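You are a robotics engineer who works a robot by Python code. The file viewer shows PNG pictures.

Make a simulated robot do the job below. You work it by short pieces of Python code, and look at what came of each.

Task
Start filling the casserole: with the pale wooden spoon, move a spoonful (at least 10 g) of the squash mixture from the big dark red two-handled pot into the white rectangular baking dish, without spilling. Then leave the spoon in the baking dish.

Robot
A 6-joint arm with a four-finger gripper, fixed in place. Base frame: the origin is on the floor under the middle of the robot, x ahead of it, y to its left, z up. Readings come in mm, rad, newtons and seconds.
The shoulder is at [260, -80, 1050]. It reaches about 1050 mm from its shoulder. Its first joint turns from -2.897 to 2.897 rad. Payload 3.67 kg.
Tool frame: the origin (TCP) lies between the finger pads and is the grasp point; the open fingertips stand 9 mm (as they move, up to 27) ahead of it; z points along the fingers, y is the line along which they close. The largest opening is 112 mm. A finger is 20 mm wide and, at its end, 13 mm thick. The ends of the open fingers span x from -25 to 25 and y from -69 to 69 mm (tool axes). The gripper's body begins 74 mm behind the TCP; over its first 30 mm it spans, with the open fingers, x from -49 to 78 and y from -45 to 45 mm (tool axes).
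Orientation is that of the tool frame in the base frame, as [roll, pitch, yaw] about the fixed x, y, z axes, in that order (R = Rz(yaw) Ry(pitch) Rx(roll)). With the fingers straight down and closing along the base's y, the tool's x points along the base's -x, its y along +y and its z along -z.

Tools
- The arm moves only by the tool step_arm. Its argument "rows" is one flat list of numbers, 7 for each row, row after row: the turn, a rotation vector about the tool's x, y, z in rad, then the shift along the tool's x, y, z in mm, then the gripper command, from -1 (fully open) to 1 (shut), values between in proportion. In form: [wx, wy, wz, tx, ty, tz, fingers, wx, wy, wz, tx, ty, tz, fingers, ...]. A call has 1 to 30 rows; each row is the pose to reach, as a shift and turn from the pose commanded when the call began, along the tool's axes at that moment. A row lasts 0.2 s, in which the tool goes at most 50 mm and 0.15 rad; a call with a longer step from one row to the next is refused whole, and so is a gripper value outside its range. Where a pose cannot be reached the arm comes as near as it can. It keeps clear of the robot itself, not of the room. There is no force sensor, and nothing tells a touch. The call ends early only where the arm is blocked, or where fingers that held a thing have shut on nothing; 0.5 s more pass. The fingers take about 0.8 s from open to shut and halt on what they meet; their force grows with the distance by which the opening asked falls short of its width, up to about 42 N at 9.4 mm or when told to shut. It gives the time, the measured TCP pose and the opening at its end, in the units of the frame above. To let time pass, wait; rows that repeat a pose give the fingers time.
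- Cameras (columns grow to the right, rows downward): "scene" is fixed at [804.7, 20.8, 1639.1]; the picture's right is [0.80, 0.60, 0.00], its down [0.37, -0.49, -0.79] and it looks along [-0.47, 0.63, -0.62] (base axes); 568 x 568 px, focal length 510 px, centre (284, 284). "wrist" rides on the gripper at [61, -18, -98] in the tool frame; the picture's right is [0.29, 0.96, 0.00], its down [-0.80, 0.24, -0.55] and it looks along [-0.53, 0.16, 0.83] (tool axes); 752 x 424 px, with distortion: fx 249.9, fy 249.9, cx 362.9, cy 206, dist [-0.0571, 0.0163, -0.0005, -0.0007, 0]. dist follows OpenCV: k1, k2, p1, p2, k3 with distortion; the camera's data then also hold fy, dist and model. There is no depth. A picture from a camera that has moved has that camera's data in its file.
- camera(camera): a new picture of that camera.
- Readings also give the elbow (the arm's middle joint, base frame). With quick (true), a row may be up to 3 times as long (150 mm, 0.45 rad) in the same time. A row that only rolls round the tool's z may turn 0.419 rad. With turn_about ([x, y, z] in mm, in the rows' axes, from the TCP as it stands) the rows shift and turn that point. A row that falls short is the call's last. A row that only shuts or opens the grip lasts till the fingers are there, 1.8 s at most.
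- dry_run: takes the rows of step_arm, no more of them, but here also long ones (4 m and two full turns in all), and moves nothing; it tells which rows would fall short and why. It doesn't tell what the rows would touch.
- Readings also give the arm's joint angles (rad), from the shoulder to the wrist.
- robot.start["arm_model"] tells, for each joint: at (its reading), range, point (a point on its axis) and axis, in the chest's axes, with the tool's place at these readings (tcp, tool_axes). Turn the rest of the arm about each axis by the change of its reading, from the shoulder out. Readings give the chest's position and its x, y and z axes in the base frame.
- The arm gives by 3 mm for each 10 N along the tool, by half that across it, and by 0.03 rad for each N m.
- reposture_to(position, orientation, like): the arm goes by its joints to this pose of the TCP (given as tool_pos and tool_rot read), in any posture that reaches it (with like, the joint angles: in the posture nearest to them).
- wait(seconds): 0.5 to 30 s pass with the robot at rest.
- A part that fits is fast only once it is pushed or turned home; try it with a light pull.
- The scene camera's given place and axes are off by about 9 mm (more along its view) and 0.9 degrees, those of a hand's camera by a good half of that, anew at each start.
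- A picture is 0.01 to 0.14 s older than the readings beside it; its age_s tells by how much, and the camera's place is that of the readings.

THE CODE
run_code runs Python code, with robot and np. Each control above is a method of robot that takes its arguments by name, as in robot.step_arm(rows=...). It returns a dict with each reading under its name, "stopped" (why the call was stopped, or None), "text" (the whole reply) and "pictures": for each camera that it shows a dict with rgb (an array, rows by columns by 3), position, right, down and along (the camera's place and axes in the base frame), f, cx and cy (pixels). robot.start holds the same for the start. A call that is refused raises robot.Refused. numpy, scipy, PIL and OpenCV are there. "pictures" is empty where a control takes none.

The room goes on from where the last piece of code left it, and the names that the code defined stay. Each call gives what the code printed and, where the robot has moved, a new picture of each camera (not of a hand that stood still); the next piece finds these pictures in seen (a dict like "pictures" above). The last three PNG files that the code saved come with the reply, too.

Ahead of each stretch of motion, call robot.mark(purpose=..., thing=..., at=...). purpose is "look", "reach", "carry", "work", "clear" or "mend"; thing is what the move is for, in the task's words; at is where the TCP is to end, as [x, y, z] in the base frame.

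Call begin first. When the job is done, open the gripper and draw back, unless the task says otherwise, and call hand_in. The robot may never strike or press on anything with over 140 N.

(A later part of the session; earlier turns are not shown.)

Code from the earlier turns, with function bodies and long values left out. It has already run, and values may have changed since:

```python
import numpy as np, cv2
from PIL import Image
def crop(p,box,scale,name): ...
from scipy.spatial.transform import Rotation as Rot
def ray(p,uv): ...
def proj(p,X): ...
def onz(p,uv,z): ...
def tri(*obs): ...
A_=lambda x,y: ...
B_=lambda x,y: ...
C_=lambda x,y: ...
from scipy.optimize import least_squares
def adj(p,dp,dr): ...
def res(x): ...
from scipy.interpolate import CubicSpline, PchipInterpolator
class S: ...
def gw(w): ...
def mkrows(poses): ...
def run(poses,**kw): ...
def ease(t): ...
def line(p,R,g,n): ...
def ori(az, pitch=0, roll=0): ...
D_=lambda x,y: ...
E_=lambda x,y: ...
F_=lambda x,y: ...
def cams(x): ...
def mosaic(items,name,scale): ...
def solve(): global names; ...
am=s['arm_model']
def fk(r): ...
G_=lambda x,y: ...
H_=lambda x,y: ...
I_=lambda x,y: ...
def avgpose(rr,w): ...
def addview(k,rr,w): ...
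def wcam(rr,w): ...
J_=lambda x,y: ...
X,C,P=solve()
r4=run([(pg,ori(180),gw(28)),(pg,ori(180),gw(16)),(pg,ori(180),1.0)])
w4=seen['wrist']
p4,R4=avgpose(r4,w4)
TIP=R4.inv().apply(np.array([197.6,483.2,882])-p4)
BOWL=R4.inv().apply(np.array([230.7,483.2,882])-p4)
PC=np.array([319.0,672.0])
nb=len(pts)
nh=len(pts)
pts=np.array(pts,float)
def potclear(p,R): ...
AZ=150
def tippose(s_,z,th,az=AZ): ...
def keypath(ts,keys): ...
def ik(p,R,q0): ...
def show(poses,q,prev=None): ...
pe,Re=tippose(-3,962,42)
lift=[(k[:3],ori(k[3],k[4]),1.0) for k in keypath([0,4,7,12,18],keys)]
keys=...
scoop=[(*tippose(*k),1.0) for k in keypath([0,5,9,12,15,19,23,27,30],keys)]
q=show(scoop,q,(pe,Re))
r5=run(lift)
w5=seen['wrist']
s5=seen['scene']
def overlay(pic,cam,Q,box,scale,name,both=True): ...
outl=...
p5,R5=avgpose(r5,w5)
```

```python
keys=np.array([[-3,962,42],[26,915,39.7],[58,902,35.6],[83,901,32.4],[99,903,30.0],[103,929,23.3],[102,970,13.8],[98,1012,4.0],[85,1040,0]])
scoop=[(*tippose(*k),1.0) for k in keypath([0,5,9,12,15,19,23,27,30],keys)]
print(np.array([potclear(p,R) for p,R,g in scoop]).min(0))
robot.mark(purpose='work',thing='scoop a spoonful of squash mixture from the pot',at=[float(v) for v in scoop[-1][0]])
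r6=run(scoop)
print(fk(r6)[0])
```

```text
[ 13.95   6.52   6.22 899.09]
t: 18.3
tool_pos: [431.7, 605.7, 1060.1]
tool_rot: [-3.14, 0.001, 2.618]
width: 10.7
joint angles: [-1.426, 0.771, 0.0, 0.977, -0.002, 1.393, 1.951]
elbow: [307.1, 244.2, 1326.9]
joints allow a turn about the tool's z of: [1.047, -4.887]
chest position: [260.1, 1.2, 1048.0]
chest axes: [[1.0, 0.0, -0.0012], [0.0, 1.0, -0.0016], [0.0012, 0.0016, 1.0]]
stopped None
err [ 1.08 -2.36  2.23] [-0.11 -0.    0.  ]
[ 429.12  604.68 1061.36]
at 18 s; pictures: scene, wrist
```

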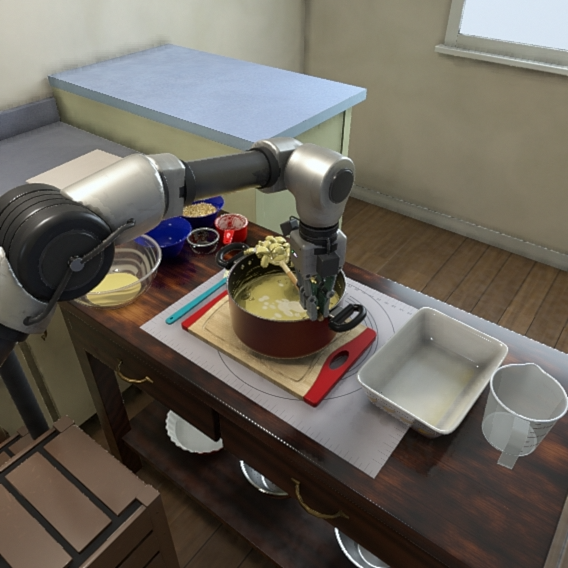

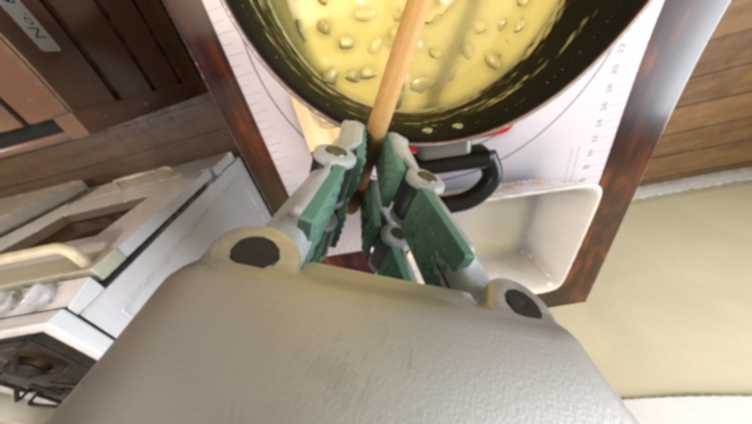

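```python
w6=seen['wrist'];s6=seen['scene']
p6,R6=avgpose(r6,w6)
def avgpic(cam,n=6):
    L=[robot.camera(camera=cam)['pictures'][cam] for _ in range(n)];q=dict(L[0]);q['rgb']=np.mean([np.asarray(l['rgb'],float) for l in L],0);return q
s6b=avgpic('scene')
overlay(s6b,C['s'],p6+R6.apply(outl),(235,225,315,280),10,'a.png')
mosaic([(s6,(245,225,305,285)),(s6b,(245,225,305,285))],'b.png',10)
```

```text
at 21 s; pictures: a.png, b.png
```

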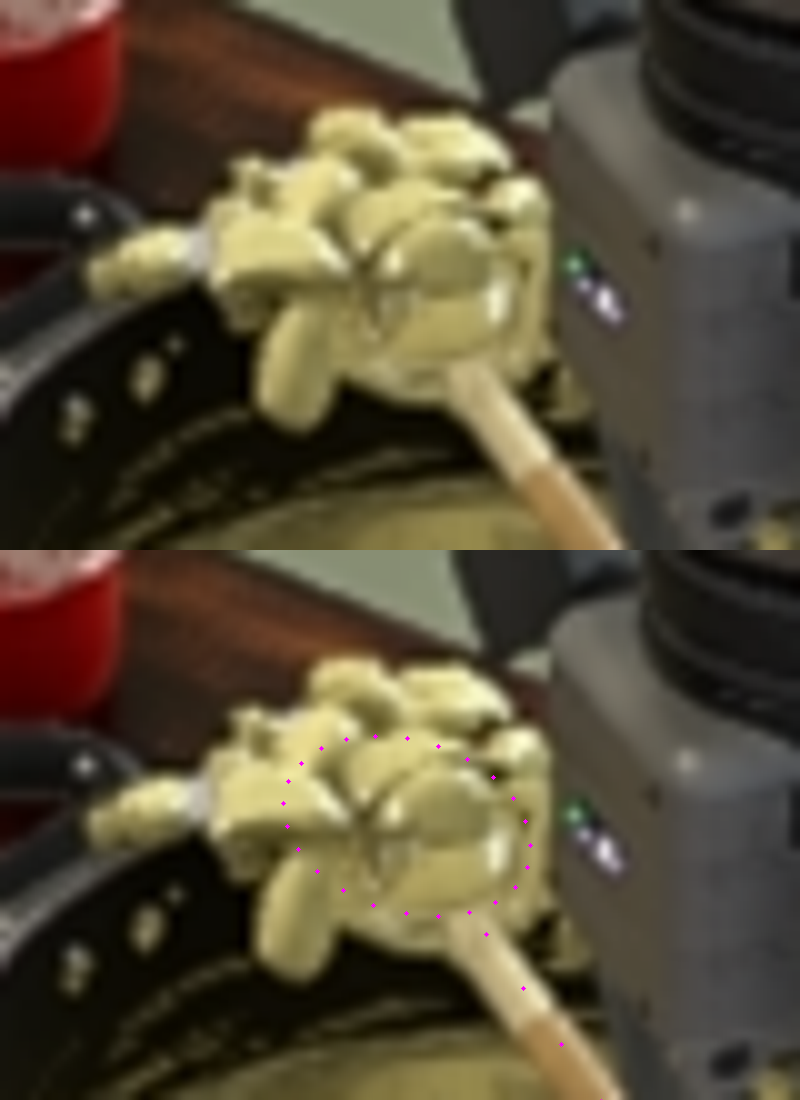

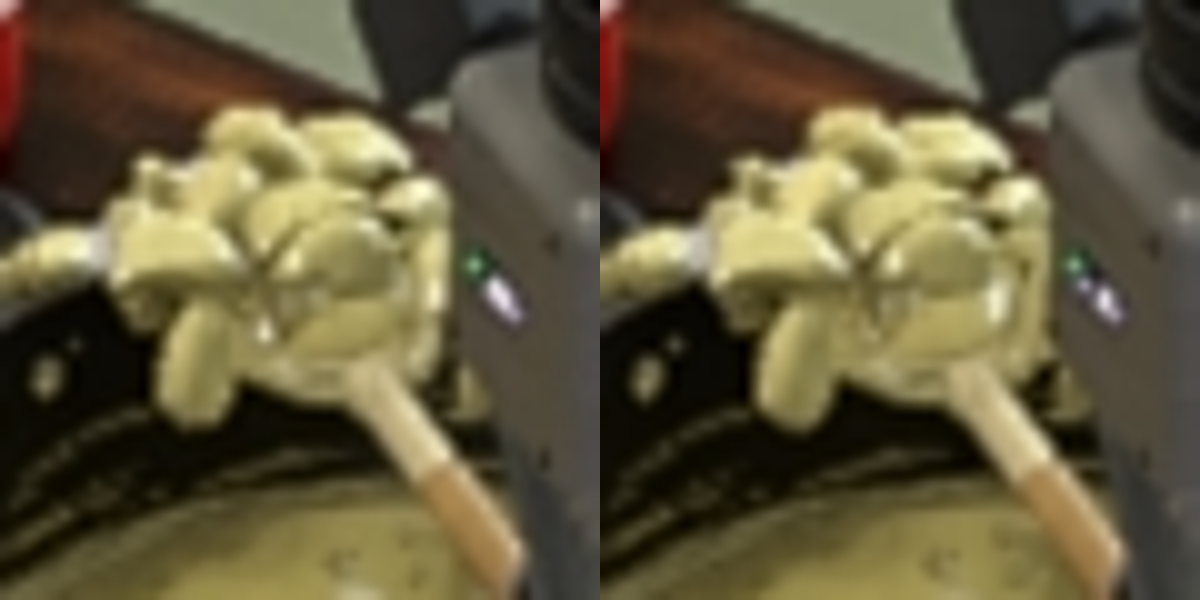

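```python
mosaic([(s5,(215,225,275,285)),(s6b,(215,225,275,285))],'a.png',11)
mosaic([(s6,(235,232,275,272)),(s6b,(235,232,275,272))],'c.png',16)
mosaic([(w5,(320,0,450,230)),(w6,(320,0,450,230))],'b.png',4)
for z in(875,1005,1015,1030,1040,1050,1060): 
    Q=onz(C['s'],(248.5,251),z);print(z,Q,np.linalg.norm(Q[:2]-PC),R6.inv().apply(Q-p6))
```

```text
875 [ 69.   843.15 875.  ] 302.9763673141937 [432.62  25.44 185.38]
1005 [ 192.8   704.52 1005.  ] 130.31885648305794 [255.87 -32.71  55.67]
1015 [ 202.33  693.85 1015.  ] 118.70222334857665 [242.28 -37.19  45.69]
1030 [ 216.61  677.85 1030.  ] 102.55551592392311 [221.88 -43.9   30.72]
1040 [ 226.14  667.19 1040.  ] 92.98911261511964 [208.29 -48.37  20.74]
1050 [ 235.66  656.53 1050.  ] 84.76536664077808 [194.69 -52.84  10.76]
1060 [ 245.18  645.86 1060.  ] 78.3084337527982 [181.1  -57.32   0.79]
at 21 s; pictures: a.png, c.png, b.png
```

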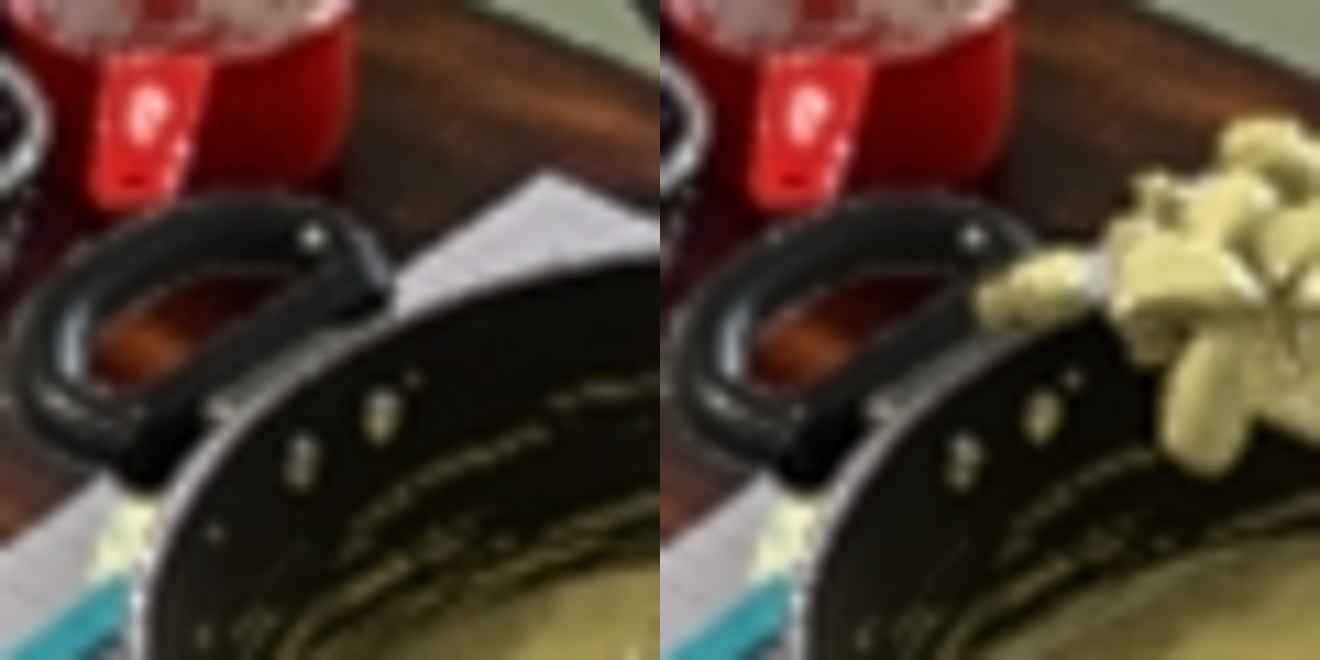

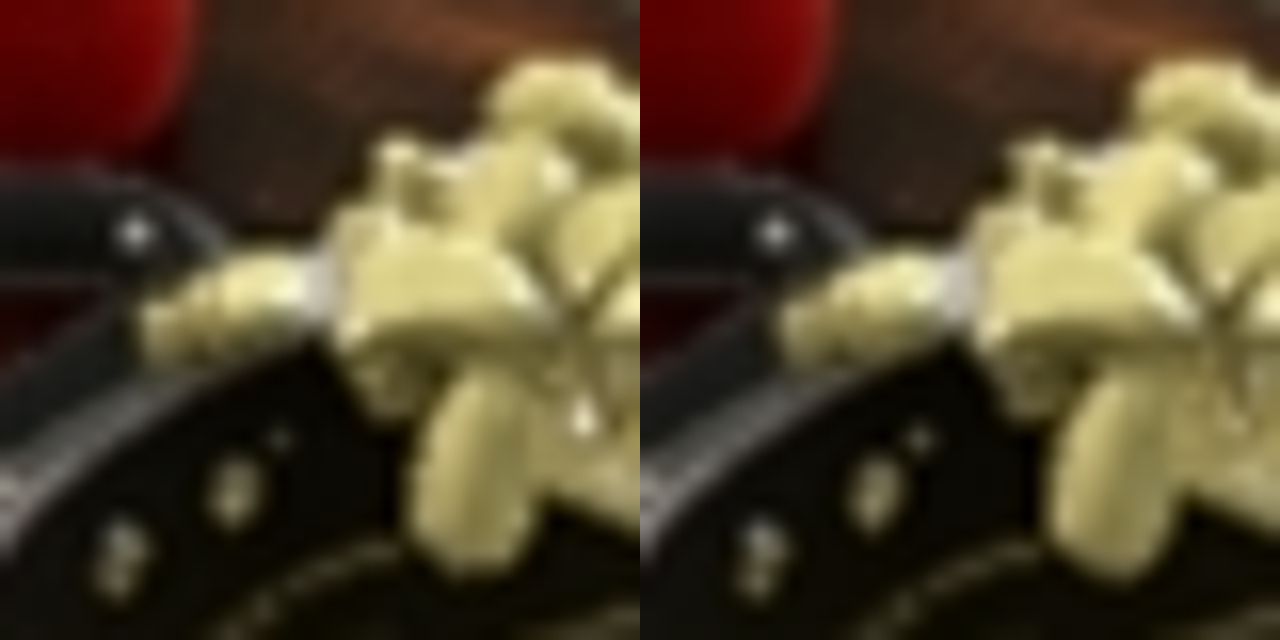

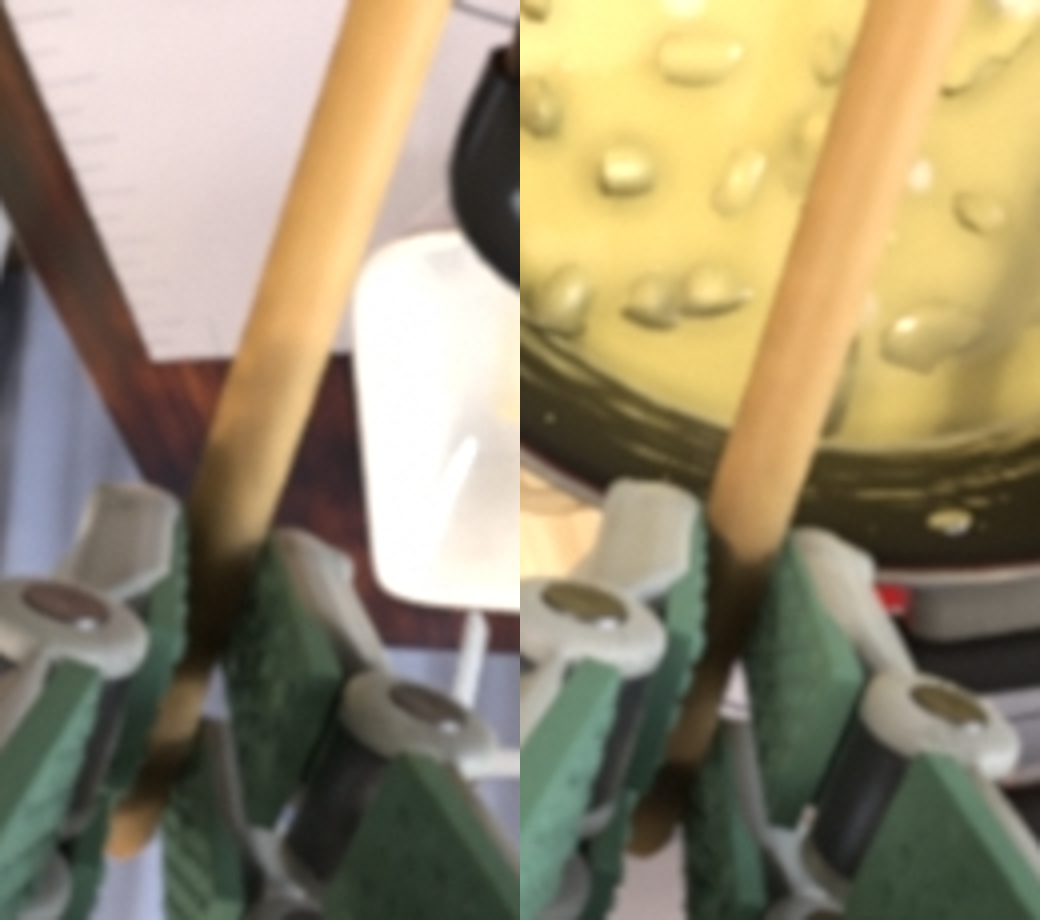

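```python
s6c=avgpic('scene')
mosaic([(s6b,(240,225,300,285)),(s6c,(240,225,300,285))],'b.png',10)
K_=lambda x,y:(390+x/3.5-0.5,y/3.5-0.5)
c5=wcam(r5,w5)
print('mat corner check',onz(c5,(320+150/4-.5,361/4-.5),872.4),P['matFR'])
dw=[K_(*q) for q in[(63,270),(72,400),(84,505),(130,529),(400,546),(680,563),(735,550),(900,440),(1100,295),(1235,195),(1230,162),(1000,170),(750,182),(120,205)]]
ds=[B_(*q) for q in[(107,385),(125,352),(250,222),(357,117),(385,107),(550,177),(695,250),(713,280),(600,455),(495,603),(460,616),(300,525),(130,420)]]
def rr_sd(Q,c):
    a=c[4];d=Q[:,:2]-c[:2];u=np.abs(d@[np.cos(a),np.sin(a)])-c[2]+c[5];v=np.abs(d@[-np.sin(a),np.cos(a)])-c[3]+c[5]
    return np.hypot(np.maximum(u,0),np.maximum(v,0))+np.minimum(np.maximum(u,v),0)-c[5]
o=least_squares(lambda c:rr_sd(np.array([onz(c5,q,c[6]) for q in dw]+[onz(C['s'],q,c[6]) for q in ds]),c),[635,712,95,135,-.05,20,939]);DISH=o.x;print(DISH,np.degrees(DISH[4]),o.fun)
for z in(876,880): print([onz(c5,K_(*q),z) for q in[(195,372),(640,380),(740,270)]])
print(tri((c5,K_(492,688)),(C['s'],B_(812,333))),[onz(c5,K_(*q),1030) for q in[(215,675),(340,636),(360,722)]])
```

```text
mat corner check [648.06 473.61 872.4 ] [647.29 476.25 872.43]
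[634.76 710.04  95.26 134.96  -0.06  24.68 940.87] -3.21750198806713 [-0.44  0.84  0.41  0.42  0.15  0.38 -0.66  1.45 -0.32  0.58  0.53  0.23  0.71 -0.19 -1.02  0.02  0.49 -1.31  0.31  0.37 -1.4  -1.63 -0.14  0.06
  2.23 -0.47 -1.61]
[array([689.84, 615.89, 876.  ]), array([698.61, 796.9 , 876.  ]), array([639.53, 803.24, 876.  ])]
[array([684.85, 616.21, 880.  ]), array([693.49, 794.68, 880.  ]), array([635.24, 800.93, 880.  ])]
(array([782.33, 765.77, 986.29]), [0.1, 0.1]) [array([ 679.92,  638.03, 1030.  ]), array([ 633.08,  677.35, 1030.  ]), array([ 721.99,  698.84, 1030.  ])]
at 21 s; pictures: b.png
```

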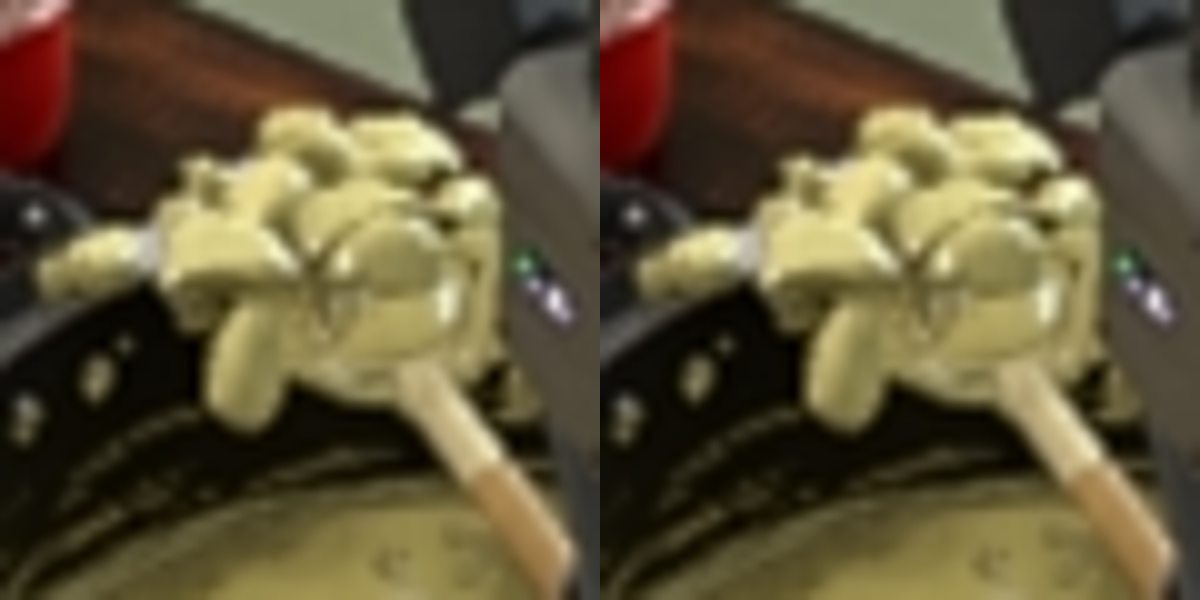

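```python
def bowlpose(x,y,z,az,th=0,roll=0):
    R=ori(az,th,roll);return np.array([x,y,z])-R.apply(BOWL),R
b0=S.p+S.R.apply(BOWL);print(b0)
keys=np.array([[*b0,150],[362,692,1052,131]])
seg=[(*bowlpose(*k),1.0) for k in keypath([0,9],keys)]
robot.mark(purpose='carry',thing='spoonful of squash mixture to the baking dish',at=[float(v) for v in seg[-1][0]])
r7=run(seg)
s7=r7['pictures']['scene'] if r7['pictures'] else robot.camera(camera='scene')['pictures']['scene']
crop(s7,(215,225,365,335),7,'a.png')
```

```text
[ 274.01  697.88 1039.88]
t: 22.8
tool_pos: [480.9, 554.8, 1072.5]
tool_rot: [-3.14, 0.006, 2.288]
width: 10.7
joint angles: [-1.342, 0.663, 0.0, 1.145, -0.005, 1.339, 2.197]
elbow: [324.2, 206.3, 1357.6]
joints allow a turn about the tool's z of: [0.698, -5.061]
chest position: [260.2, 1.0, 1048.0]
chest axes: [[1.0, 0.0, -0.0013], [0.0, 1.0, -0.0014], [0.0013, 0.0014, 1.0]]
stopped None
err [ 0.07 -1.29  2.51] [-0.32 -0.16  0.09]
at 23 s; pictures: scene, wrist, a.png
```

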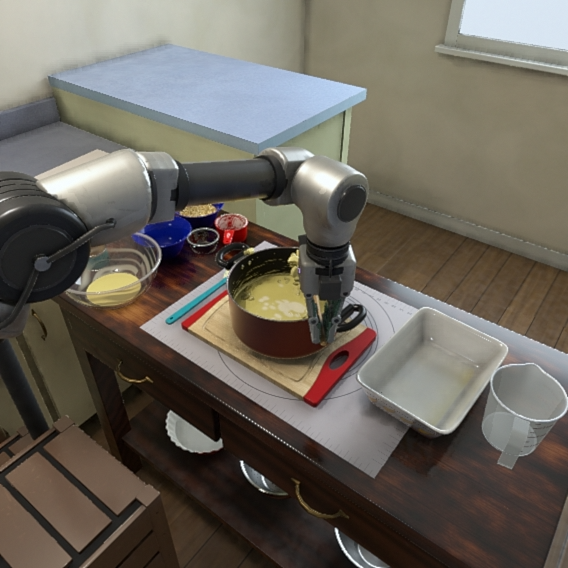

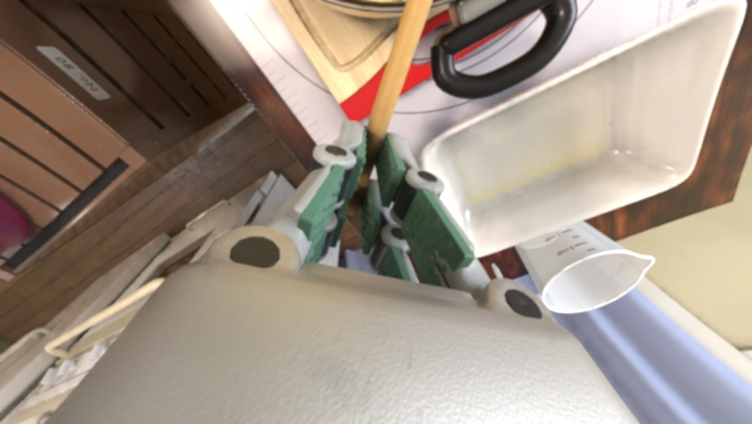

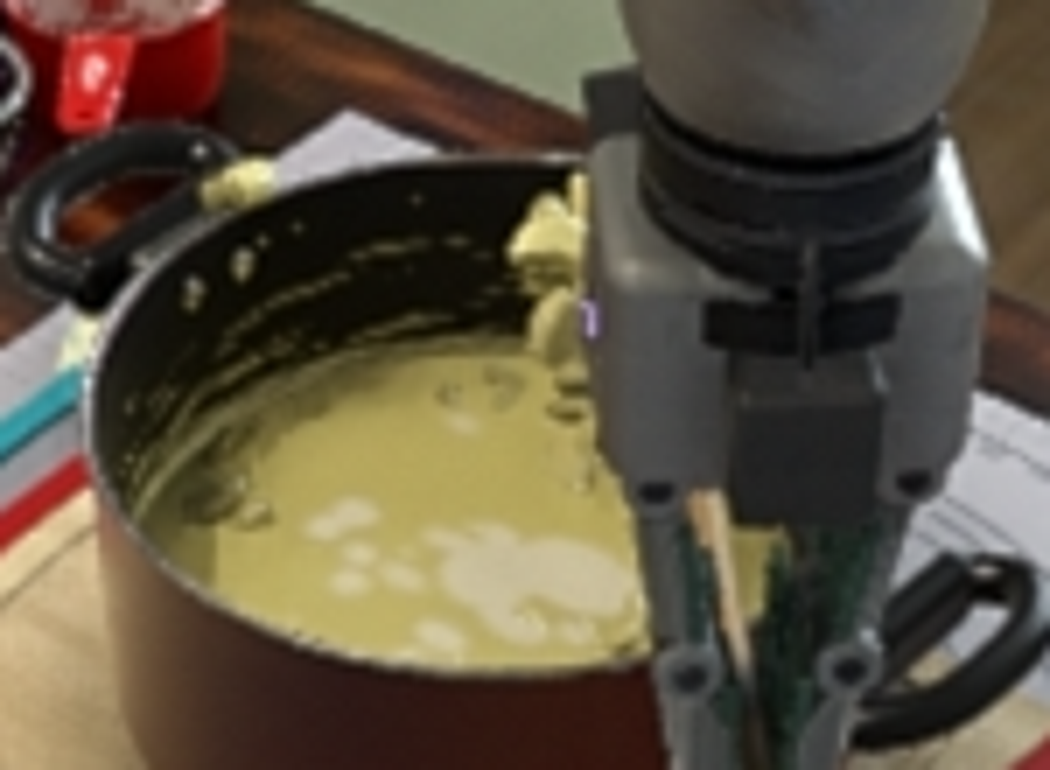

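```python
w7=seen['wrist']
def armpts(q):
    dq=np.array(q)-np.array(am['at']);R=np.eye(3);t=np.zeros(3);T=[]
    for i in range(7):
        a=np.array(am['axis'][i])
        if a.any():
            Ri=Rot.from_rotvec(a/np.linalg.norm(a)*dq[i]).as_matrix();p=np.array(am['point'][i]);t=t+R@(p-Ri@p);R=R@Ri
        T.append((R,t))
    c=np.array(r7['chest position']);g=lambda i,p:T[i][0]@np.array(p)+T[i][1]+c
    return dict(elb=g(3,am['point'][4]),fend=g(4,[-181.5,365.9,392.2]),wr=g(5,am['point'][5]),body=g(6,[-117.3,391.9,155.8+115]))
def envd(Q):
    pot=np.hypot(np.maximum(np.linalg.norm(Q[:,:2]-PC,axis=1)-123,0),np.maximum(Q[:,2]-1007,0))
    hd=np.linalg.norm(np.maximum(np.abs(Q-[462,662,995])-[28,48,14],0),axis=1)
    jug=np.hypot(np.maximum(np.linalg.norm(Q[:,:2]-[790,695],axis=1)-72,0),np.maximum(Q[:,2]-988,0))
    dish=np.hypot(np.maximum(rr_sd(Q,DISH),0),np.maximum(Q[:,2]-942,0))
    return np.min([pot,hd,jug,dish,Q[:,2]-887])
def dishclear(p,R):
    Q=p+R.apply(pts);sd=rr_sd(Q,DISH)
    a=np.array([-38,879.]);b=np.array([-7,941.]);V=np.c_[sd,Q[:,2]];t=np.clip((V-a)@(b-a)/((b-a)@(b-a)),0,1)
    d=np.minimum(np.linalg.norm(V-a-t[:,None]*(b-a),axis=1),np.hypot(np.maximum(np.abs(sd+3.5)-3.5,0),Q[:,2]-941))
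    return np.array([d[:nb].min(),d[nb:nh].min(),d[nh:].min(),Q[:,2].min()])
def show2(poses,q,prev=None):
    pp,RP=prev or (S.p,S.R)
    for p,R,g in poses:
        q,c=ik(p,R,q);a=armpts(q);L=lambda u,v:np.linspace(a[u],a[v],10)
        print(p.round(),'b',(p+R.apply(BOWL)).round(),'tilt %.0f step %.0f %.3f'%(np.degrees(np.arccos(-R.apply([0,0,1])[2]*.999999)),np.linalg.norm(p-pp),(R*RP.inv()).magnitude()),'pot %.0f'%min(potclear(p,R)[:3]),'dish',dishclear(p,R).round(),'arm %.0f %.0f %.0f'%(envd(L('elb','fend'))-50,envd(L('fend','wr'))-60,envd(L('wr','body'))-75),'q',q,'%.1f'%c);pp,RP=p,R
    return q
keys=np.array([[362,692,1052,131,0,0],[480,694,1050,117,0,0],[605,696,1012,105,0,0],[640,696,968,103,2,0]])
carry=[(*bowlpose(*k),1.0) for k in keypath([0,7,13,19],keys)]
q=show2(carry,r7['joint angles'])
keys=np.array([[640,696,968,103,2,0],[644,696,934,108,19,-16],[648,696,924,120,34,-50],[650,696,924,130,42,-85]])
tip=[(*bowlpose(*k),1.0) for k in keypath([0,6,12,19],keys)]
print();q=show2(tip,q,carry[-1][:2])
print(robot.dry_run(rows=mkrows(carry))['text']);print(robot.dry_run(rows=mkrows(tip))['text'])
```

```text
[ 484.  555. 1070.] b [ 366.  692. 1052.] tilt 0 step 3 0.009 pot 36 dish [ 181.  120.  111. 1042.] arm 250 240 111 q [-1.34  0.67  0.    1.15 -0.    1.33  2.2 ] 0.0
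[ 492.  552. 1070.] b [ 378.  692. 1052.] tilt 0 step 9 0.025 pot 36 dish [ 172.  117.  109. 1042.] arm 250 240 112 q [-1.32  0.67  0.    1.15 -0.    1.33  2.21] 0.0
[ 504.  549. 1070.] b [ 395.  693. 1052.] tilt 0 step 12 0.036 pot 36 dish [ 159.  114.  107. 1042.] arm 251 241 113 q [-1.31  0.67  0.    1.14 -0.    1.33  2.23] 0.0
[ 518.  544. 1069.] b [ 415.  693. 1051.] tilt 0 step 15 0.043 pot 36 dish [ 145.  109.  104. 1042.] arm 251 241 116 q [-1.28  0.67  0.    1.14 -0.    1.33  2.25] 0.0
[ 533.  540. 1069.] b [ 438.  693. 1051.] tilt 0 step 16 0.046 pot 35 dish [ 130.  105.  102. 1041.] arm 251 241 120 q [-1.26  0.68  0.    1.13 -0.    1.33  2.27] 0.0
[ 548.  536. 1069.] b [ 460.  694. 1051.] tilt 0 step 16 0.045 pot 37 dish [ 119.  101.  101. 1041.] arm 251 241 124 q [-1.24  0.69  0.    1.11 -0.    1.34  2.3 ] 0.0
[ 562.  533. 1068.] b [ 480.  694. 1050.] tilt 0 step 14 0.039 pot 44 dish [ 110.  100.  101. 1040.] arm 251 241 130 q [-1.22  0.7   0.    1.1  -0.    1.35  2.31] 0.0
[ 577.  531. 1066.] b [ 501.  694. 1048.] tilt 0 step 15 0.038 pot 54 dish [ 102.   97.   99. 1038.] arm 250 240 134 q [-1.19  0.71  0.    1.08 -0.    1.35  2.33] 0.0
[ 594.  528. 1061.] b [ 525.  695. 1043.] tilt 0 step 18 0.043 pot 71 dish [  93.   92.   94. 1033.] arm 247 237 139 q [-1.17  0.73  0.    1.06 -0.    1.35  2.35] 0.0
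[ 612.  526. 1054.] b [ 550.  695. 1036.] tilt 0 step 19 0.043 pot 90 dish [  85.   85.   88. 1026.] arm 243 233 144 q [-1.14  0.75  0.    1.03 -0.    1.35  2.37] 0.0
[ 628.  524. 1046.] b [ 573.  696. 1028.] tilt 0 step 19 0.038 pot 111 dish [  80.   77.   80. 1018.] arm 239 229 148 q [-1.12  0.78  0.    1.01 -0.    1.35  2.38] 0.0
[ 642.  523. 1037.] b [ 592.  696. 1019.] tilt 0 step 16 0.030 pot 128 dish [  77.   69.   73. 1010.] arm 236 226 142 q [-1.1   0.8   0.    0.98 -0.    1.35  2.39] 0.0
[ 652.  522. 1030.] b [ 605.  696. 1012.] tilt 0 step 12 0.018 pot 141 dish [  77.   61.   66. 1002.] arm 233 223 135 q [-1.09  0.82  0.    0.97 -0.    1.35  2.4 ] 0.0
[ 659.  521. 1022.] b [ 614.  696. 1004.] tilt 0 step 10 0.010 pot 150 dish [ 75.  54.  59. 994.] arm 228 218 128 q [-1.08  0.84  0.    0.96 -0.    1.35  2.4 ] 0.0
[ 666.  521. 1014.] b [622. 696. 995.] tilt 1 step 11 0.011 pot 158 dish [ 73.  45.  51. 985.] arm 223 213 119 q [-1.07  0.86  0.    0.94 -0.01  1.35  2.4 ] 0.0
[ 672.  521. 1006.] b [629. 696. 985.] tilt 1 step 10 0.011 pot 165 dish [ 73.  36.  44. 975.] arm 217 207 111 q [-1.07  0.88  0.    0.93 -0.01  1.35  2.41] 0.0
[677. 521. 999.] b [635. 696. 976.] tilt 1 step 8 0.010 pot 171 dish [ 72.  29.  38. 967.] arm 212 202 104 q [-1.07  0.89  0.    0.92 -0.02  1.35  2.41] 0.0
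[680. 521. 994.] b [639. 696. 970.] tilt 2 step 6 0.007 pot 174 dish [ 66.  24.  34. 961.] arm 209 199 99 q [-1.06  0.91  0.    0.91 -0.02  1.35  2.41] 0.0
[681. 521. 992.] b [640. 696. 968.] tilt 2 step 2 0.003 pot 176 dish [ 64.  22.  33. 958.] arm 208 198 97 q [-1.06  0.91  0.    0.9  -0.02  1.35  2.41] 0.0

[681. 521. 993.] b [640. 696. 966.] tilt 3 step 1 0.020 pot 176 dish [ 63.  21.  33. 956.] arm 205 195 97 q [-1.07  0.91  0.    0.9  -0.04  1.36  2.42] 0.0
[683. 523. 995.] b [641. 696. 960.] tilt 6 step 3 0.053 pot 176 dish [ 60.  21.  33. 950.] arm 197 187 97 q [-1.08  0.92  0.    0.89 -0.1   1.37  2.43] 0.0
[685. 526. 997.] b [642. 696. 953.] tilt 10 step 4 0.077 pot 177 dish [ 57.  20.  34. 942.] arm 185 175 97 q [-1.11  0.93  0.    0.88 -0.17  1.38  2.45] 0.0
[ 687.  529. 1001.] b [642. 696. 945.] tilt 15 step 5 0.091 pot 178 dish [ 53.  20.  36. 933.] arm 172 162 97 q [-1.13  0.94  0.    0.87 -0.26  1.39  2.47] 0.0
[ 689.  533. 1005.] b [643. 696. 938.] tilt 20 step 6 0.096 pot 176 dish [ 51.  22.  38. 925.] arm 157 147 97 q [-1.16  0.95  0.    0.88 -0.35  1.39  2.48] 0.0
[ 691.  538. 1009.] b [644. 696. 934.] tilt 25 step 6 0.091 pot 171 dish [ 49.  25.  40. 919.] arm 145 135 97 q [-1.18  0.95  0.    0.91 -0.44  1.37  2.49] 0.0
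[ 693.  542. 1014.] b [645. 696. 931.] tilt 29 step 7 0.100 pot 167 dish [ 49.  29.  41. 915.] arm 132 122 98 q [-1.2   0.93  0.    0.97 -0.53  1.32  2.51] 0.0
[ 696.  547. 1019.] b [645. 696. 929.] tilt 35 step 8 0.122 pot 164 dish [ 49.  33.  42. 911.] arm 118 108 97 q [-1.22  0.9   0.    1.07 -0.65  1.24  2.55] 0.0
[ 699.  552. 1024.] b [646. 696. 927.] tilt 41 step 8 0.136 pot 162 dish [ 48.  39.  44. 907.] arm 103 93 94 q [-1.23  0.86  0.    1.18 -0.8   1.14  2.61] 0.0
[ 703.  557. 1028.] b [647. 696. 925.] tilt 47 step 7 0.142 pot 163 dish [ 48.  38.  47. 904.] arm 93 83 90 q [-1.24  0.82  0.    1.31 -0.97  1.05  2.7 ] 0.0
[ 705.  562. 1032.] b [648. 696. 924.] tilt 53 step 7 0.138 pot 165 dish [ 49.  38.  50. 902.] arm 90 80 81 q [-1.23  0.79  0.    1.43 -1.16  0.96  2.82] 0.0
[ 708.  565. 1035.] b [648. 696. 924.] tilt 58 step 5 0.125 pot 170 dish [ 48.  38.  54. 900.] arm 95 85 75 q [-1.22  0.76  0.    1.53 -1.36  0.9   2.94] 0.0
[ 710.  569. 1038.] b [648. 696. 924.] tilt 63 step 5 0.126 pot 175 dish [ 47.  38.  55. 899.] arm 106 95 71 q [-1.19  0.74  0.    1.63 -1.59  0.86  3.09] 0.0
[ 713.  572. 1040.] b [649. 696. 924.] tilt 68 step 5 0.139 pot 183 dish [ 46.  39.  48. 898.] arm 124 98 70 q [-1.15  0.72  0.    1.71 -1.86  0.84  3.26] 0.0
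[ 715.  575. 1042.] b [649. 696. 924.] tilt 74 step 5 0.141 pot 178 dish [ 44.  39.  41. 897.] arm 135 100 64 q [-1.11  0.71  0.    1.76 -2.13  0.84  3.43] 0.0
[ 718.  578. 1044.] b [650. 696. 924.] tilt 79 step 4 0.130 pot 176 dish [ 42.  40.  36. 897.] arm 125 107 60 q [-1.06  0.72  0.    1.79 -2.37  0.87  3.56] 0.0
[ 720.  581. 1045.] b [650. 696. 924.] tilt 83 step 3 0.108 pot 175 dish [ 40.  41.  33. 896.] arm 116 106 56 q [-1.02  0.73  0.    1.8  -2.55  0.91  3.66] 0.0
[ 721.  582. 1046.] b [650. 696. 924.] tilt 85 step 2 0.074 pot 176 dish [ 39.  41.  31. 896.] arm 111 101 54 q [-0.99  0.74  0.    1.8  -2.67  0.94  3.72] 0.0
[ 722.  583. 1046.] b [650. 696. 924.] tilt 86 step 1 0.027 pot 176 dish [ 39.  41.  30. 896.] arm 109 99 53 q [-0.98  0.74  0.    1.8  -2.72  0.95  3.74] 0.0
every row is in reach
would fall short: row 13, 14, 15, 16, 17, 18, 19 (row 13: joint 6 at its end (1 is at the shoulder); short by 0.0 mm and 0.052 rad; another posture of the arm reaches the last pose)
at 25 s; pictures: scene, wrist
```

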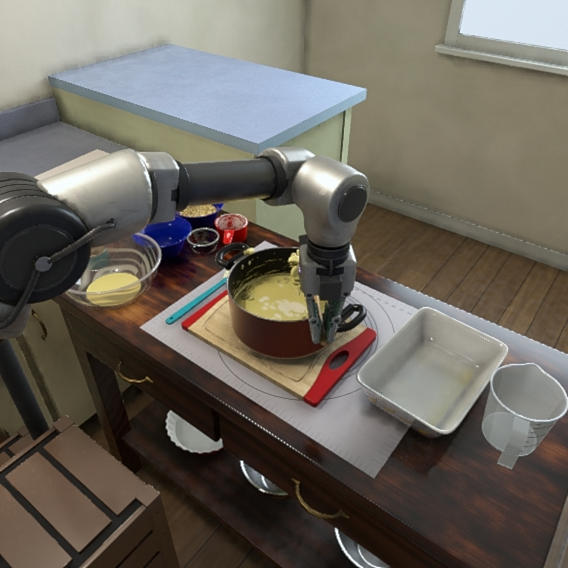

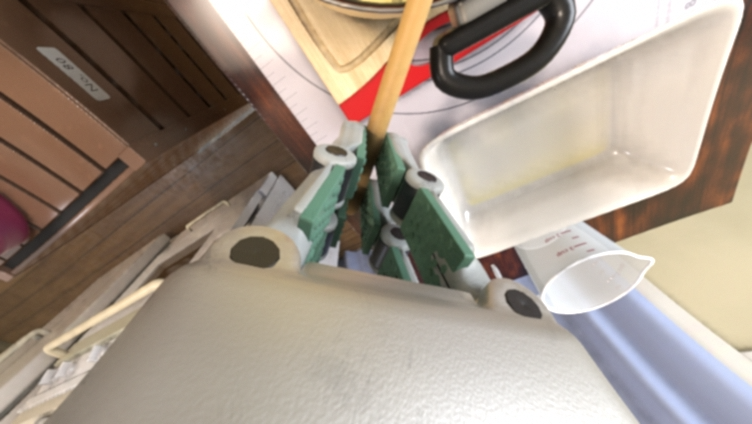

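```python
from scipy.optimize import minimize
idx=[0,1,3,4,5,6]
def Q7(v):
    q=np.zeros(7);q[idx]=v;return q
def FK(v): return fk({**r4,'joint angles':Q7(v)})
def tilt(R): return np.degrees(np.arccos(-R.apply([0,0,1])[2]*.999999))
def armclr(q):
    a=armpts(q);L=lambda u,v:np.linspace(a[u],a[v],10)
    return np.array([envd(L('elb','fend'))-50,envd(L('fend','wr'))-60,envd(L('wr','body'))-75])
qc=ik(*carry[-1][:2],r7['joint angles'])[0];v=qc[idx];sol={}
for T,b in((20,[642,696,940]),(40,[645,696,928]),(60,[648,696,926]),(75,[650,696,926]),(90,[650,696,926]),(105,[650,696,926]),(120,[650,696,926])):
    v0=v.copy()
    def f(v):
        p,R=FK(v);dc=dishclear(p,R)
        return np.r_[p+R.apply(BOWL)-b,tilt(R)-T,3*(v-v0),np.minimum(armclr(Q7(v))-55,0)*.3,np.minimum(dc[1:3]-22,0)*.3,200*max(v[5]-2.85,0),200*max(v[4]-1.88,0),200*min(v[3]+2.7,0),200*min(v[2]-0.7,0)]
    o=least_squares(f,v);v=o.x;p,R=FK(v);e=(R*Rot.from_euler('x',180,degrees=True)).as_euler('ZYX',degrees=True)
    sol[T]=v;print(T,'%.1f'%tilt(R),p,p+R.apply(BOWL),e,v,armclr(Q7(v)),dishclear(p,R),'normal',-R.apply([0,0,1]))
```

```text
20 19.9 [ 695.72  535.64 1005.7 ] [642. 696. 940.] [109.67  15.64 -12.53] [-1.15  0.95  0.88 -0.35  1.36  2.43] [159.69 149.69  97.94] [ 52.47  23.5   38.7  926.41] normal [-0.29  0.17  0.94]
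40 39.9 [ 695.12  560.25 1037.43] [645. 696. 928.] [113.13  31.92 -25.4 ] [-1.24  0.99  0.88 -0.7   1.41  2.45] [117.46 107.46 105.93] [ 49.16  46.34  56.5  907.17] normal [-0.58  0.27  0.77]
60 59.9 [ 674.6  589.7 1070.6] [648. 696. 926.] [110.    48.57 -40.8 ] [-1.32  1.04  0.89 -1.04  1.49  2.46] [74.34 64.34 73.68] [ 48.26  53.54  89.2  899.31] normal [-0.81  0.31  0.5 ]
75 74.7 [ 689.45  637.43 1093.22] [650.   695.96 926.08] [135.47  63.96 -53.07] [-1.26  0.83  1.42 -1.67  1.01  2.58] [63.8  53.8  59.59] [ 46.11  52.31  88.5  895.13] normal [-0.95 -0.19  0.26]
90 87.4 [ 652.96  678.23 1107.25] [650.25 695.84 926.7 ] [159.99  84.45 -61.89] [-1.13  0.75  1.62 -2.59  0.83  2.85] [117.95  84.28  46.68] [ 37.46  63.13  89.46 893.66] normal [-0.74 -0.67  0.05]
105 95.9 [ 622.8   671.37 1106.39] [650.71 695.07 928.7 ] [ 38.19  84.04 173.98] [-1.15  0.76  1.69 -2.7   1.04  2.86] [113.28  56.65  22.35] [ 35.2   68.62  79.7  895.68] normal [-0.71 -0.69 -0.1 ]
120 102.3 [ 606.84  659.03 1103.23] [651.39 693.5  930.76] [ 36.03  77.59 173.02] [-1.17  0.79  1.74 -2.71  1.22  2.86] [98.78 36.49  7.05] [ 34.39  71.32  69.09 898.34] normal [-0.71 -0.67 -0.21]
at 25 s; pictures: none, as the robot has not moved
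```

```python
keys=np.array([[640,696,968,103,2,0],[642,696,940,108,16,-13],[644,696,928,115,32,-26],[646,696,928,124,49,-40],[648,696,930,138,66,-54]])
tip=[(*bowlpose(*k),1.0) for k in keypath([0,5,9,13,19],keys)]
q=show2(tip,qc,carry[-1][:2])
print(robot.dry_run(rows=mkrows(carry[-1:]+tip))['text'])
```

```text
[682. 521. 993.] b [640. 696. 966.] tilt 3 step 1 0.023 pot 176 dish [ 63.  21.  33. 956.] arm 204 194 97 q [-1.07  0.91  0.    0.9  -0.05  1.35  2.42] 0.0
[684. 523. 995.] b [640. 696. 960.] tilt 6 step 3 0.061 pot 176 dish [ 61.  21.  33. 950.] arm 195 185 97 q [-1.09  0.92  0.    0.9  -0.11  1.36  2.43] 0.0
[686. 526. 998.] b [641. 696. 953.] tilt 11 step 5 0.084 pot 177 dish [ 57.  20.  34. 942.] arm 183 173 97 q [-1.11  0.92  0.    0.9  -0.19  1.36  2.45] 0.0
[ 689.  530. 1002.] b [642. 696. 945.] tilt 16 step 6 0.095 pot 177 dish [ 55.  21.  36. 933.] arm 169 159 97 q [-1.13  0.93  0.    0.9  -0.28  1.36  2.46] 0.0
[ 691.  534. 1007.] b [642. 696. 940.] tilt 21 step 7 0.091 pot 176 dish [ 53.  24.  40. 926.] arm 157 147 99 q [-1.16  0.94  0.    0.9  -0.36  1.37  2.47] 0.0
[ 693.  540. 1013.] b [642. 696. 936.] tilt 25 step 8 0.090 pot 172 dish [ 51.  28.  42. 921.] arm 147 137 101 q [-1.18  0.95  0.    0.89 -0.44  1.38  2.47] 0.0
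[ 695.  546. 1020.] b [643. 696. 932.] tilt 30 step 10 0.101 pot 168 dish [ 50.  33.  45. 915.] arm 136 126 103 q [-1.2   0.96  0.    0.89 -0.53  1.38  2.46] 0.0
[ 697.  554. 1028.] b [643. 696. 929.] tilt 35 step 11 0.107 pot 164 dish [ 50.  40.  49. 910.] arm 125 115 105 q [-1.22  0.97  0.    0.9  -0.63  1.38  2.45] 0.0
[ 698.  562. 1038.] b [644. 696. 928.] tilt 40 step 13 0.110 pot 161 dish [ 50.  45.  56. 907.] arm 116 106 107 q [-1.24  0.97  0.    0.92 -0.72  1.37  2.44] 0.0
[ 699.  571. 1048.] b [645. 696. 928.] tilt 46 step 14 0.116 pot 159 dish [ 51.  47.  65. 905.] arm 107 97 102 q [-1.26  0.97  0.    0.95 -0.82  1.34  2.43] 0.0
[ 699.  581. 1058.] b [645. 696. 928.] tilt 51 step 14 0.123 pot 157 dish [ 52.  49.  75. 904.] arm 97 87 96 q [-1.27  0.96  0.    1.   -0.93  1.31  2.43] 0.0
[ 698.  591. 1066.] b [646. 696. 928.] tilt 56 step 13 0.122 pot 156 dish [ 52.  51.  85. 903.] arm 87 77 90 q [-1.28  0.94  0.    1.06 -1.04  1.27  2.43] 0.0
[ 697.  600. 1074.] b [646. 696. 928.] tilt 60 step 12 0.111 pot 156 dish [ 53.  52.  93. 901.] arm 78 68 85 q [-1.29  0.93  0.    1.12 -1.14  1.23  2.44] 0.0
[ 696.  610. 1080.] b [646. 696. 928.] tilt 64 step 11 0.112 pot 157 dish [ 52.  53.  95. 900.] arm 70 60 79 q [-1.29  0.9   0.    1.19 -1.25  1.18  2.46] 0.0
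[ 694.  619. 1086.] b [647. 696. 929.] tilt 68 step 12 0.122 pot 159 dish [ 52.  54.  94. 899.] arm 65 55 74 q [-1.29  0.88  0.    1.26 -1.38  1.12  2.48] 0.0
[ 691.  629. 1092.] b [647. 696. 929.] tilt 71 step 11 0.119 pot 162 dish [ 51.  54.  93. 899.] arm 63 53 69 q [-1.28  0.85  0.    1.33 -1.51  1.07  2.52] 0.0
[ 689.  636. 1096.] b [648. 696. 929.] tilt 74 step 9 0.102 pot 161 dish [ 50.  55.  93. 899.] arm 65 55 64 q [-1.27  0.83  0.    1.39 -1.63  1.02  2.55] 0.0
[ 686.  641. 1098.] b [648. 696. 930.] tilt 76 step 6 0.072 pot 156 dish [ 49.  56.  92. 899.] arm 68 58 62 q [-1.26  0.82  0.    1.43 -1.71  1.    2.58] 0.0
[ 686.  643. 1099.] b [648. 696. 930.] tilt 76 step 2 0.027 pot 154 dish [ 49.  57.  92. 899.] arm 69 59 61 q [-1.26  0.81  0.    1.45 -1.75  0.99  2.59] 0.0
every row is in reach
at 28 s; pictures: scene, wrist
```

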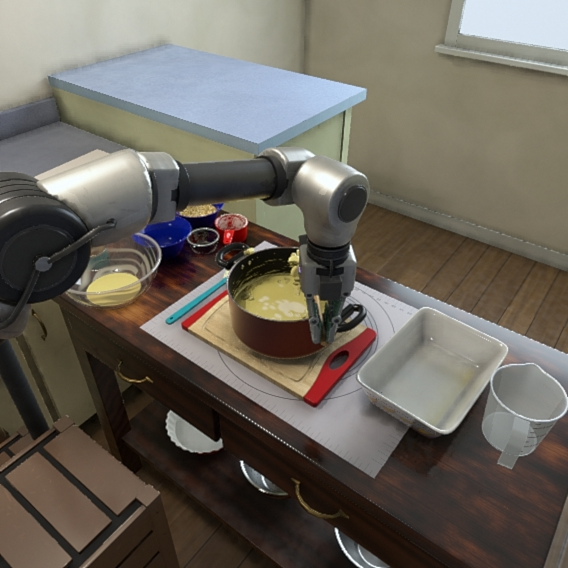

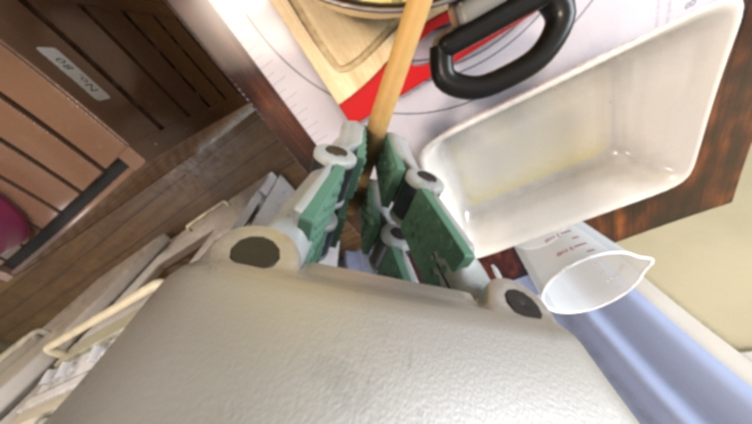

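```python
s7b=avgpic('scene')
mosaic([(s7,(275,240,315,285)),(s7b,(275,240,315,285))],'b.png',15)
mosaic([(s7,(230,235,270,270)),(s7b,(230,235,270,270))],'c.png',15)
```

```text
at 30 s; pictures: b.png, c.png
```

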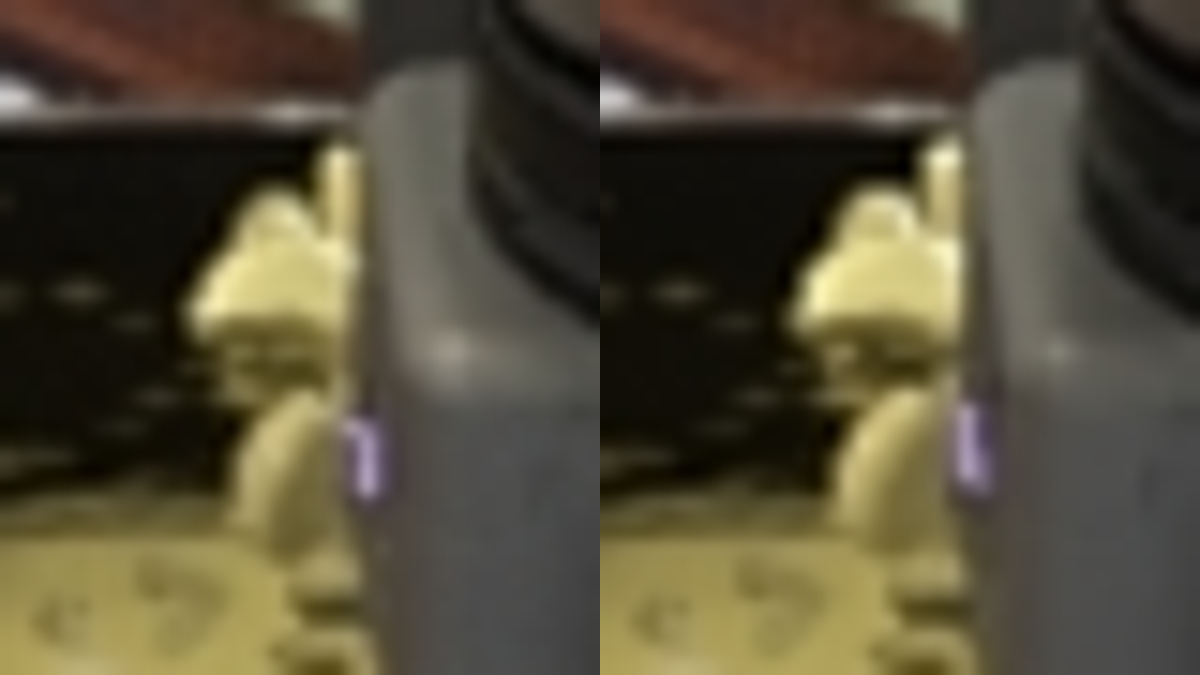

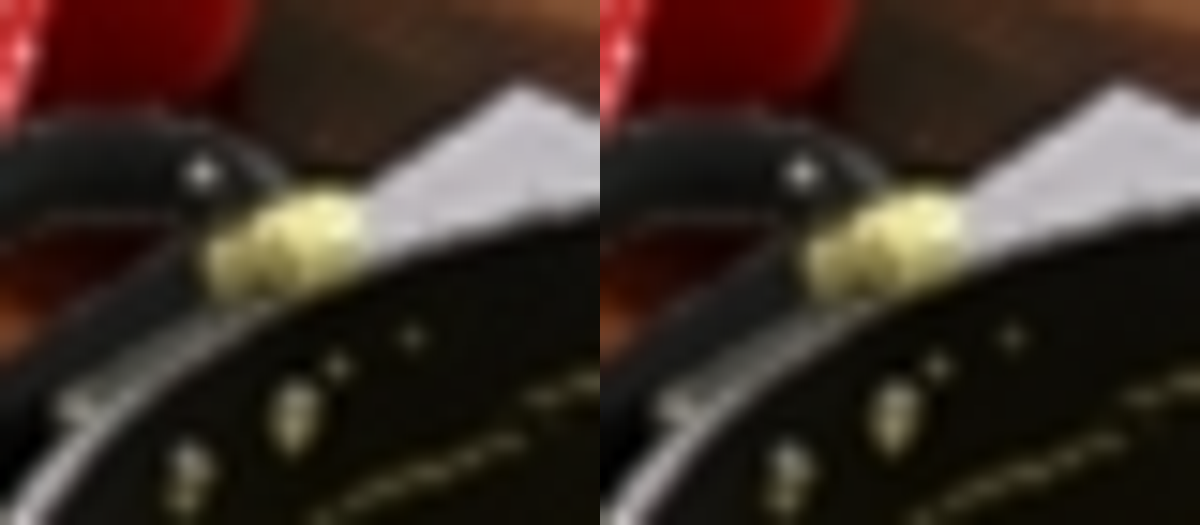

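```python
robot.mark(purpose='carry',thing='spoonful of squash mixture to the baking dish',at=[float(v) for v in carry[-1][0]])
r8=run(carry)
s8=robot.camera(camera='scene')['pictures']['scene']
crop(s8,(300,270,520,460),5,'a.png')
```

```text
t: 34.4
tool_pos: [679.6, 520.8, 996.2]
tool_rot: [-3.141, 0.036, 1.797]
width: 10.7
joint angles: [-1.063, 0.899, 0.0, 0.911, -0.024, 1.356, 2.414]
elbow: [433.4, 229.6, 1283.7]
joints allow a turn about the tool's z of: [0.524, -5.411]
chest position: [260.5, 1.1, 1047.9]
chest axes: [[1.0, 0.0, -0.0015], [0.0, 1.0, -0.0015], [0.0015, 0.0015, 1.0]]
stopped None
err [-1.35 -0.13  3.92] [-0.07  0.02 -0.04]
at 34 s; pictures: scene, wrist, a.png
```

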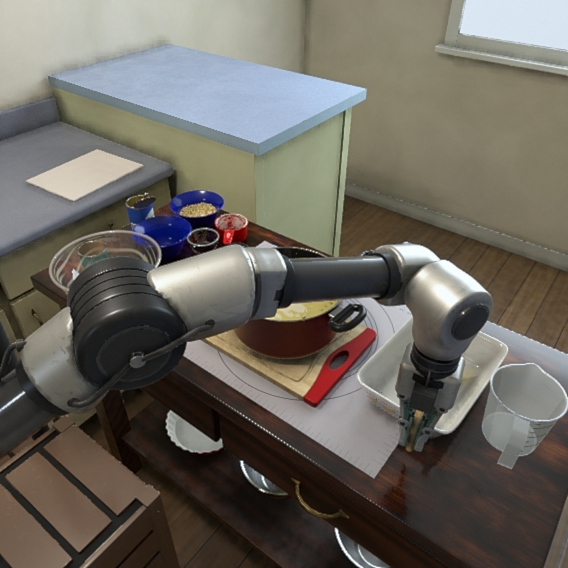

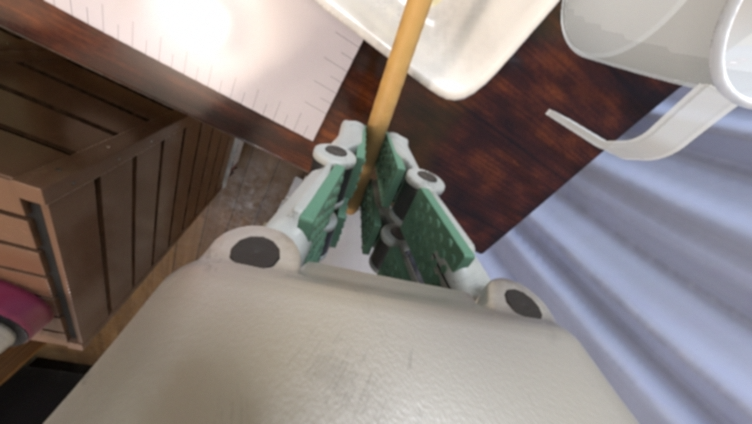

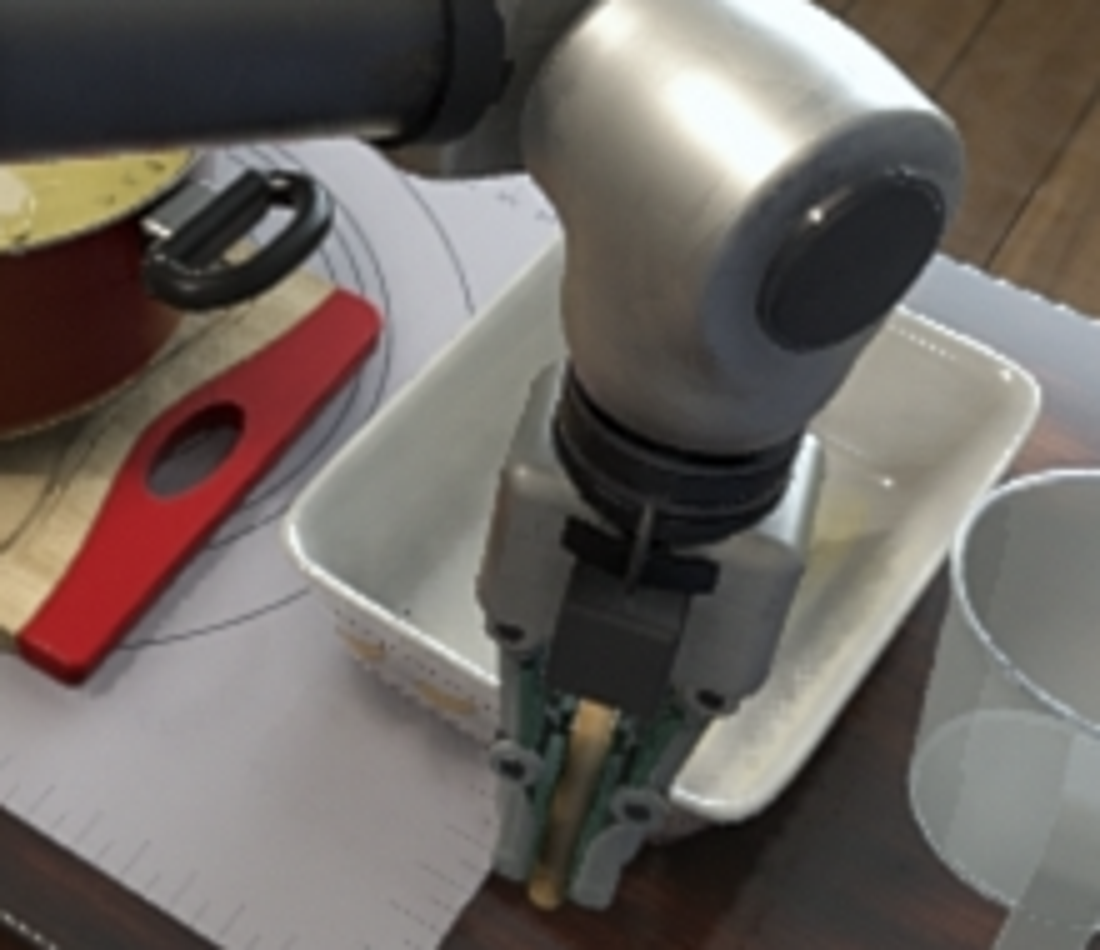

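```python
w8=seen['wrist']
robot.mark(purpose='work',thing='tip the squash mixture into the baking dish',at=[float(v) for v in tip[-1][0]])
r9=run(tip)
s9=robot.camera(camera='scene')['pictures']['scene']
crop(s9,(350,295,520,445),6,'a.png')
```

```text
t: 38.6
tool_pos: [683.6, 642.2, 1103.0]
tool_rot: [2.185, 1.151, 2.396]
width: 10.7
joint angles: [-1.258, 0.805, 0.0, 1.456, -1.752, 0.988, 2.597]
elbow: [360.0, 236.4, 1315.3]
joints allow a turn about the tool's z of: [0.349, -5.585]
chest position: [260.3, 1.1, 1048.0]
chest axes: [[1.0, 0.0001, -0.0013], [-0.0001, 1.0, -0.0015], [0.0013, 0.0015, 1.0]]
stopped None
err [-1.97 -0.8   3.6 ] [ 0.28 -0.18  0.02]
at 39 s; pictures: scene, wrist, a.png
```

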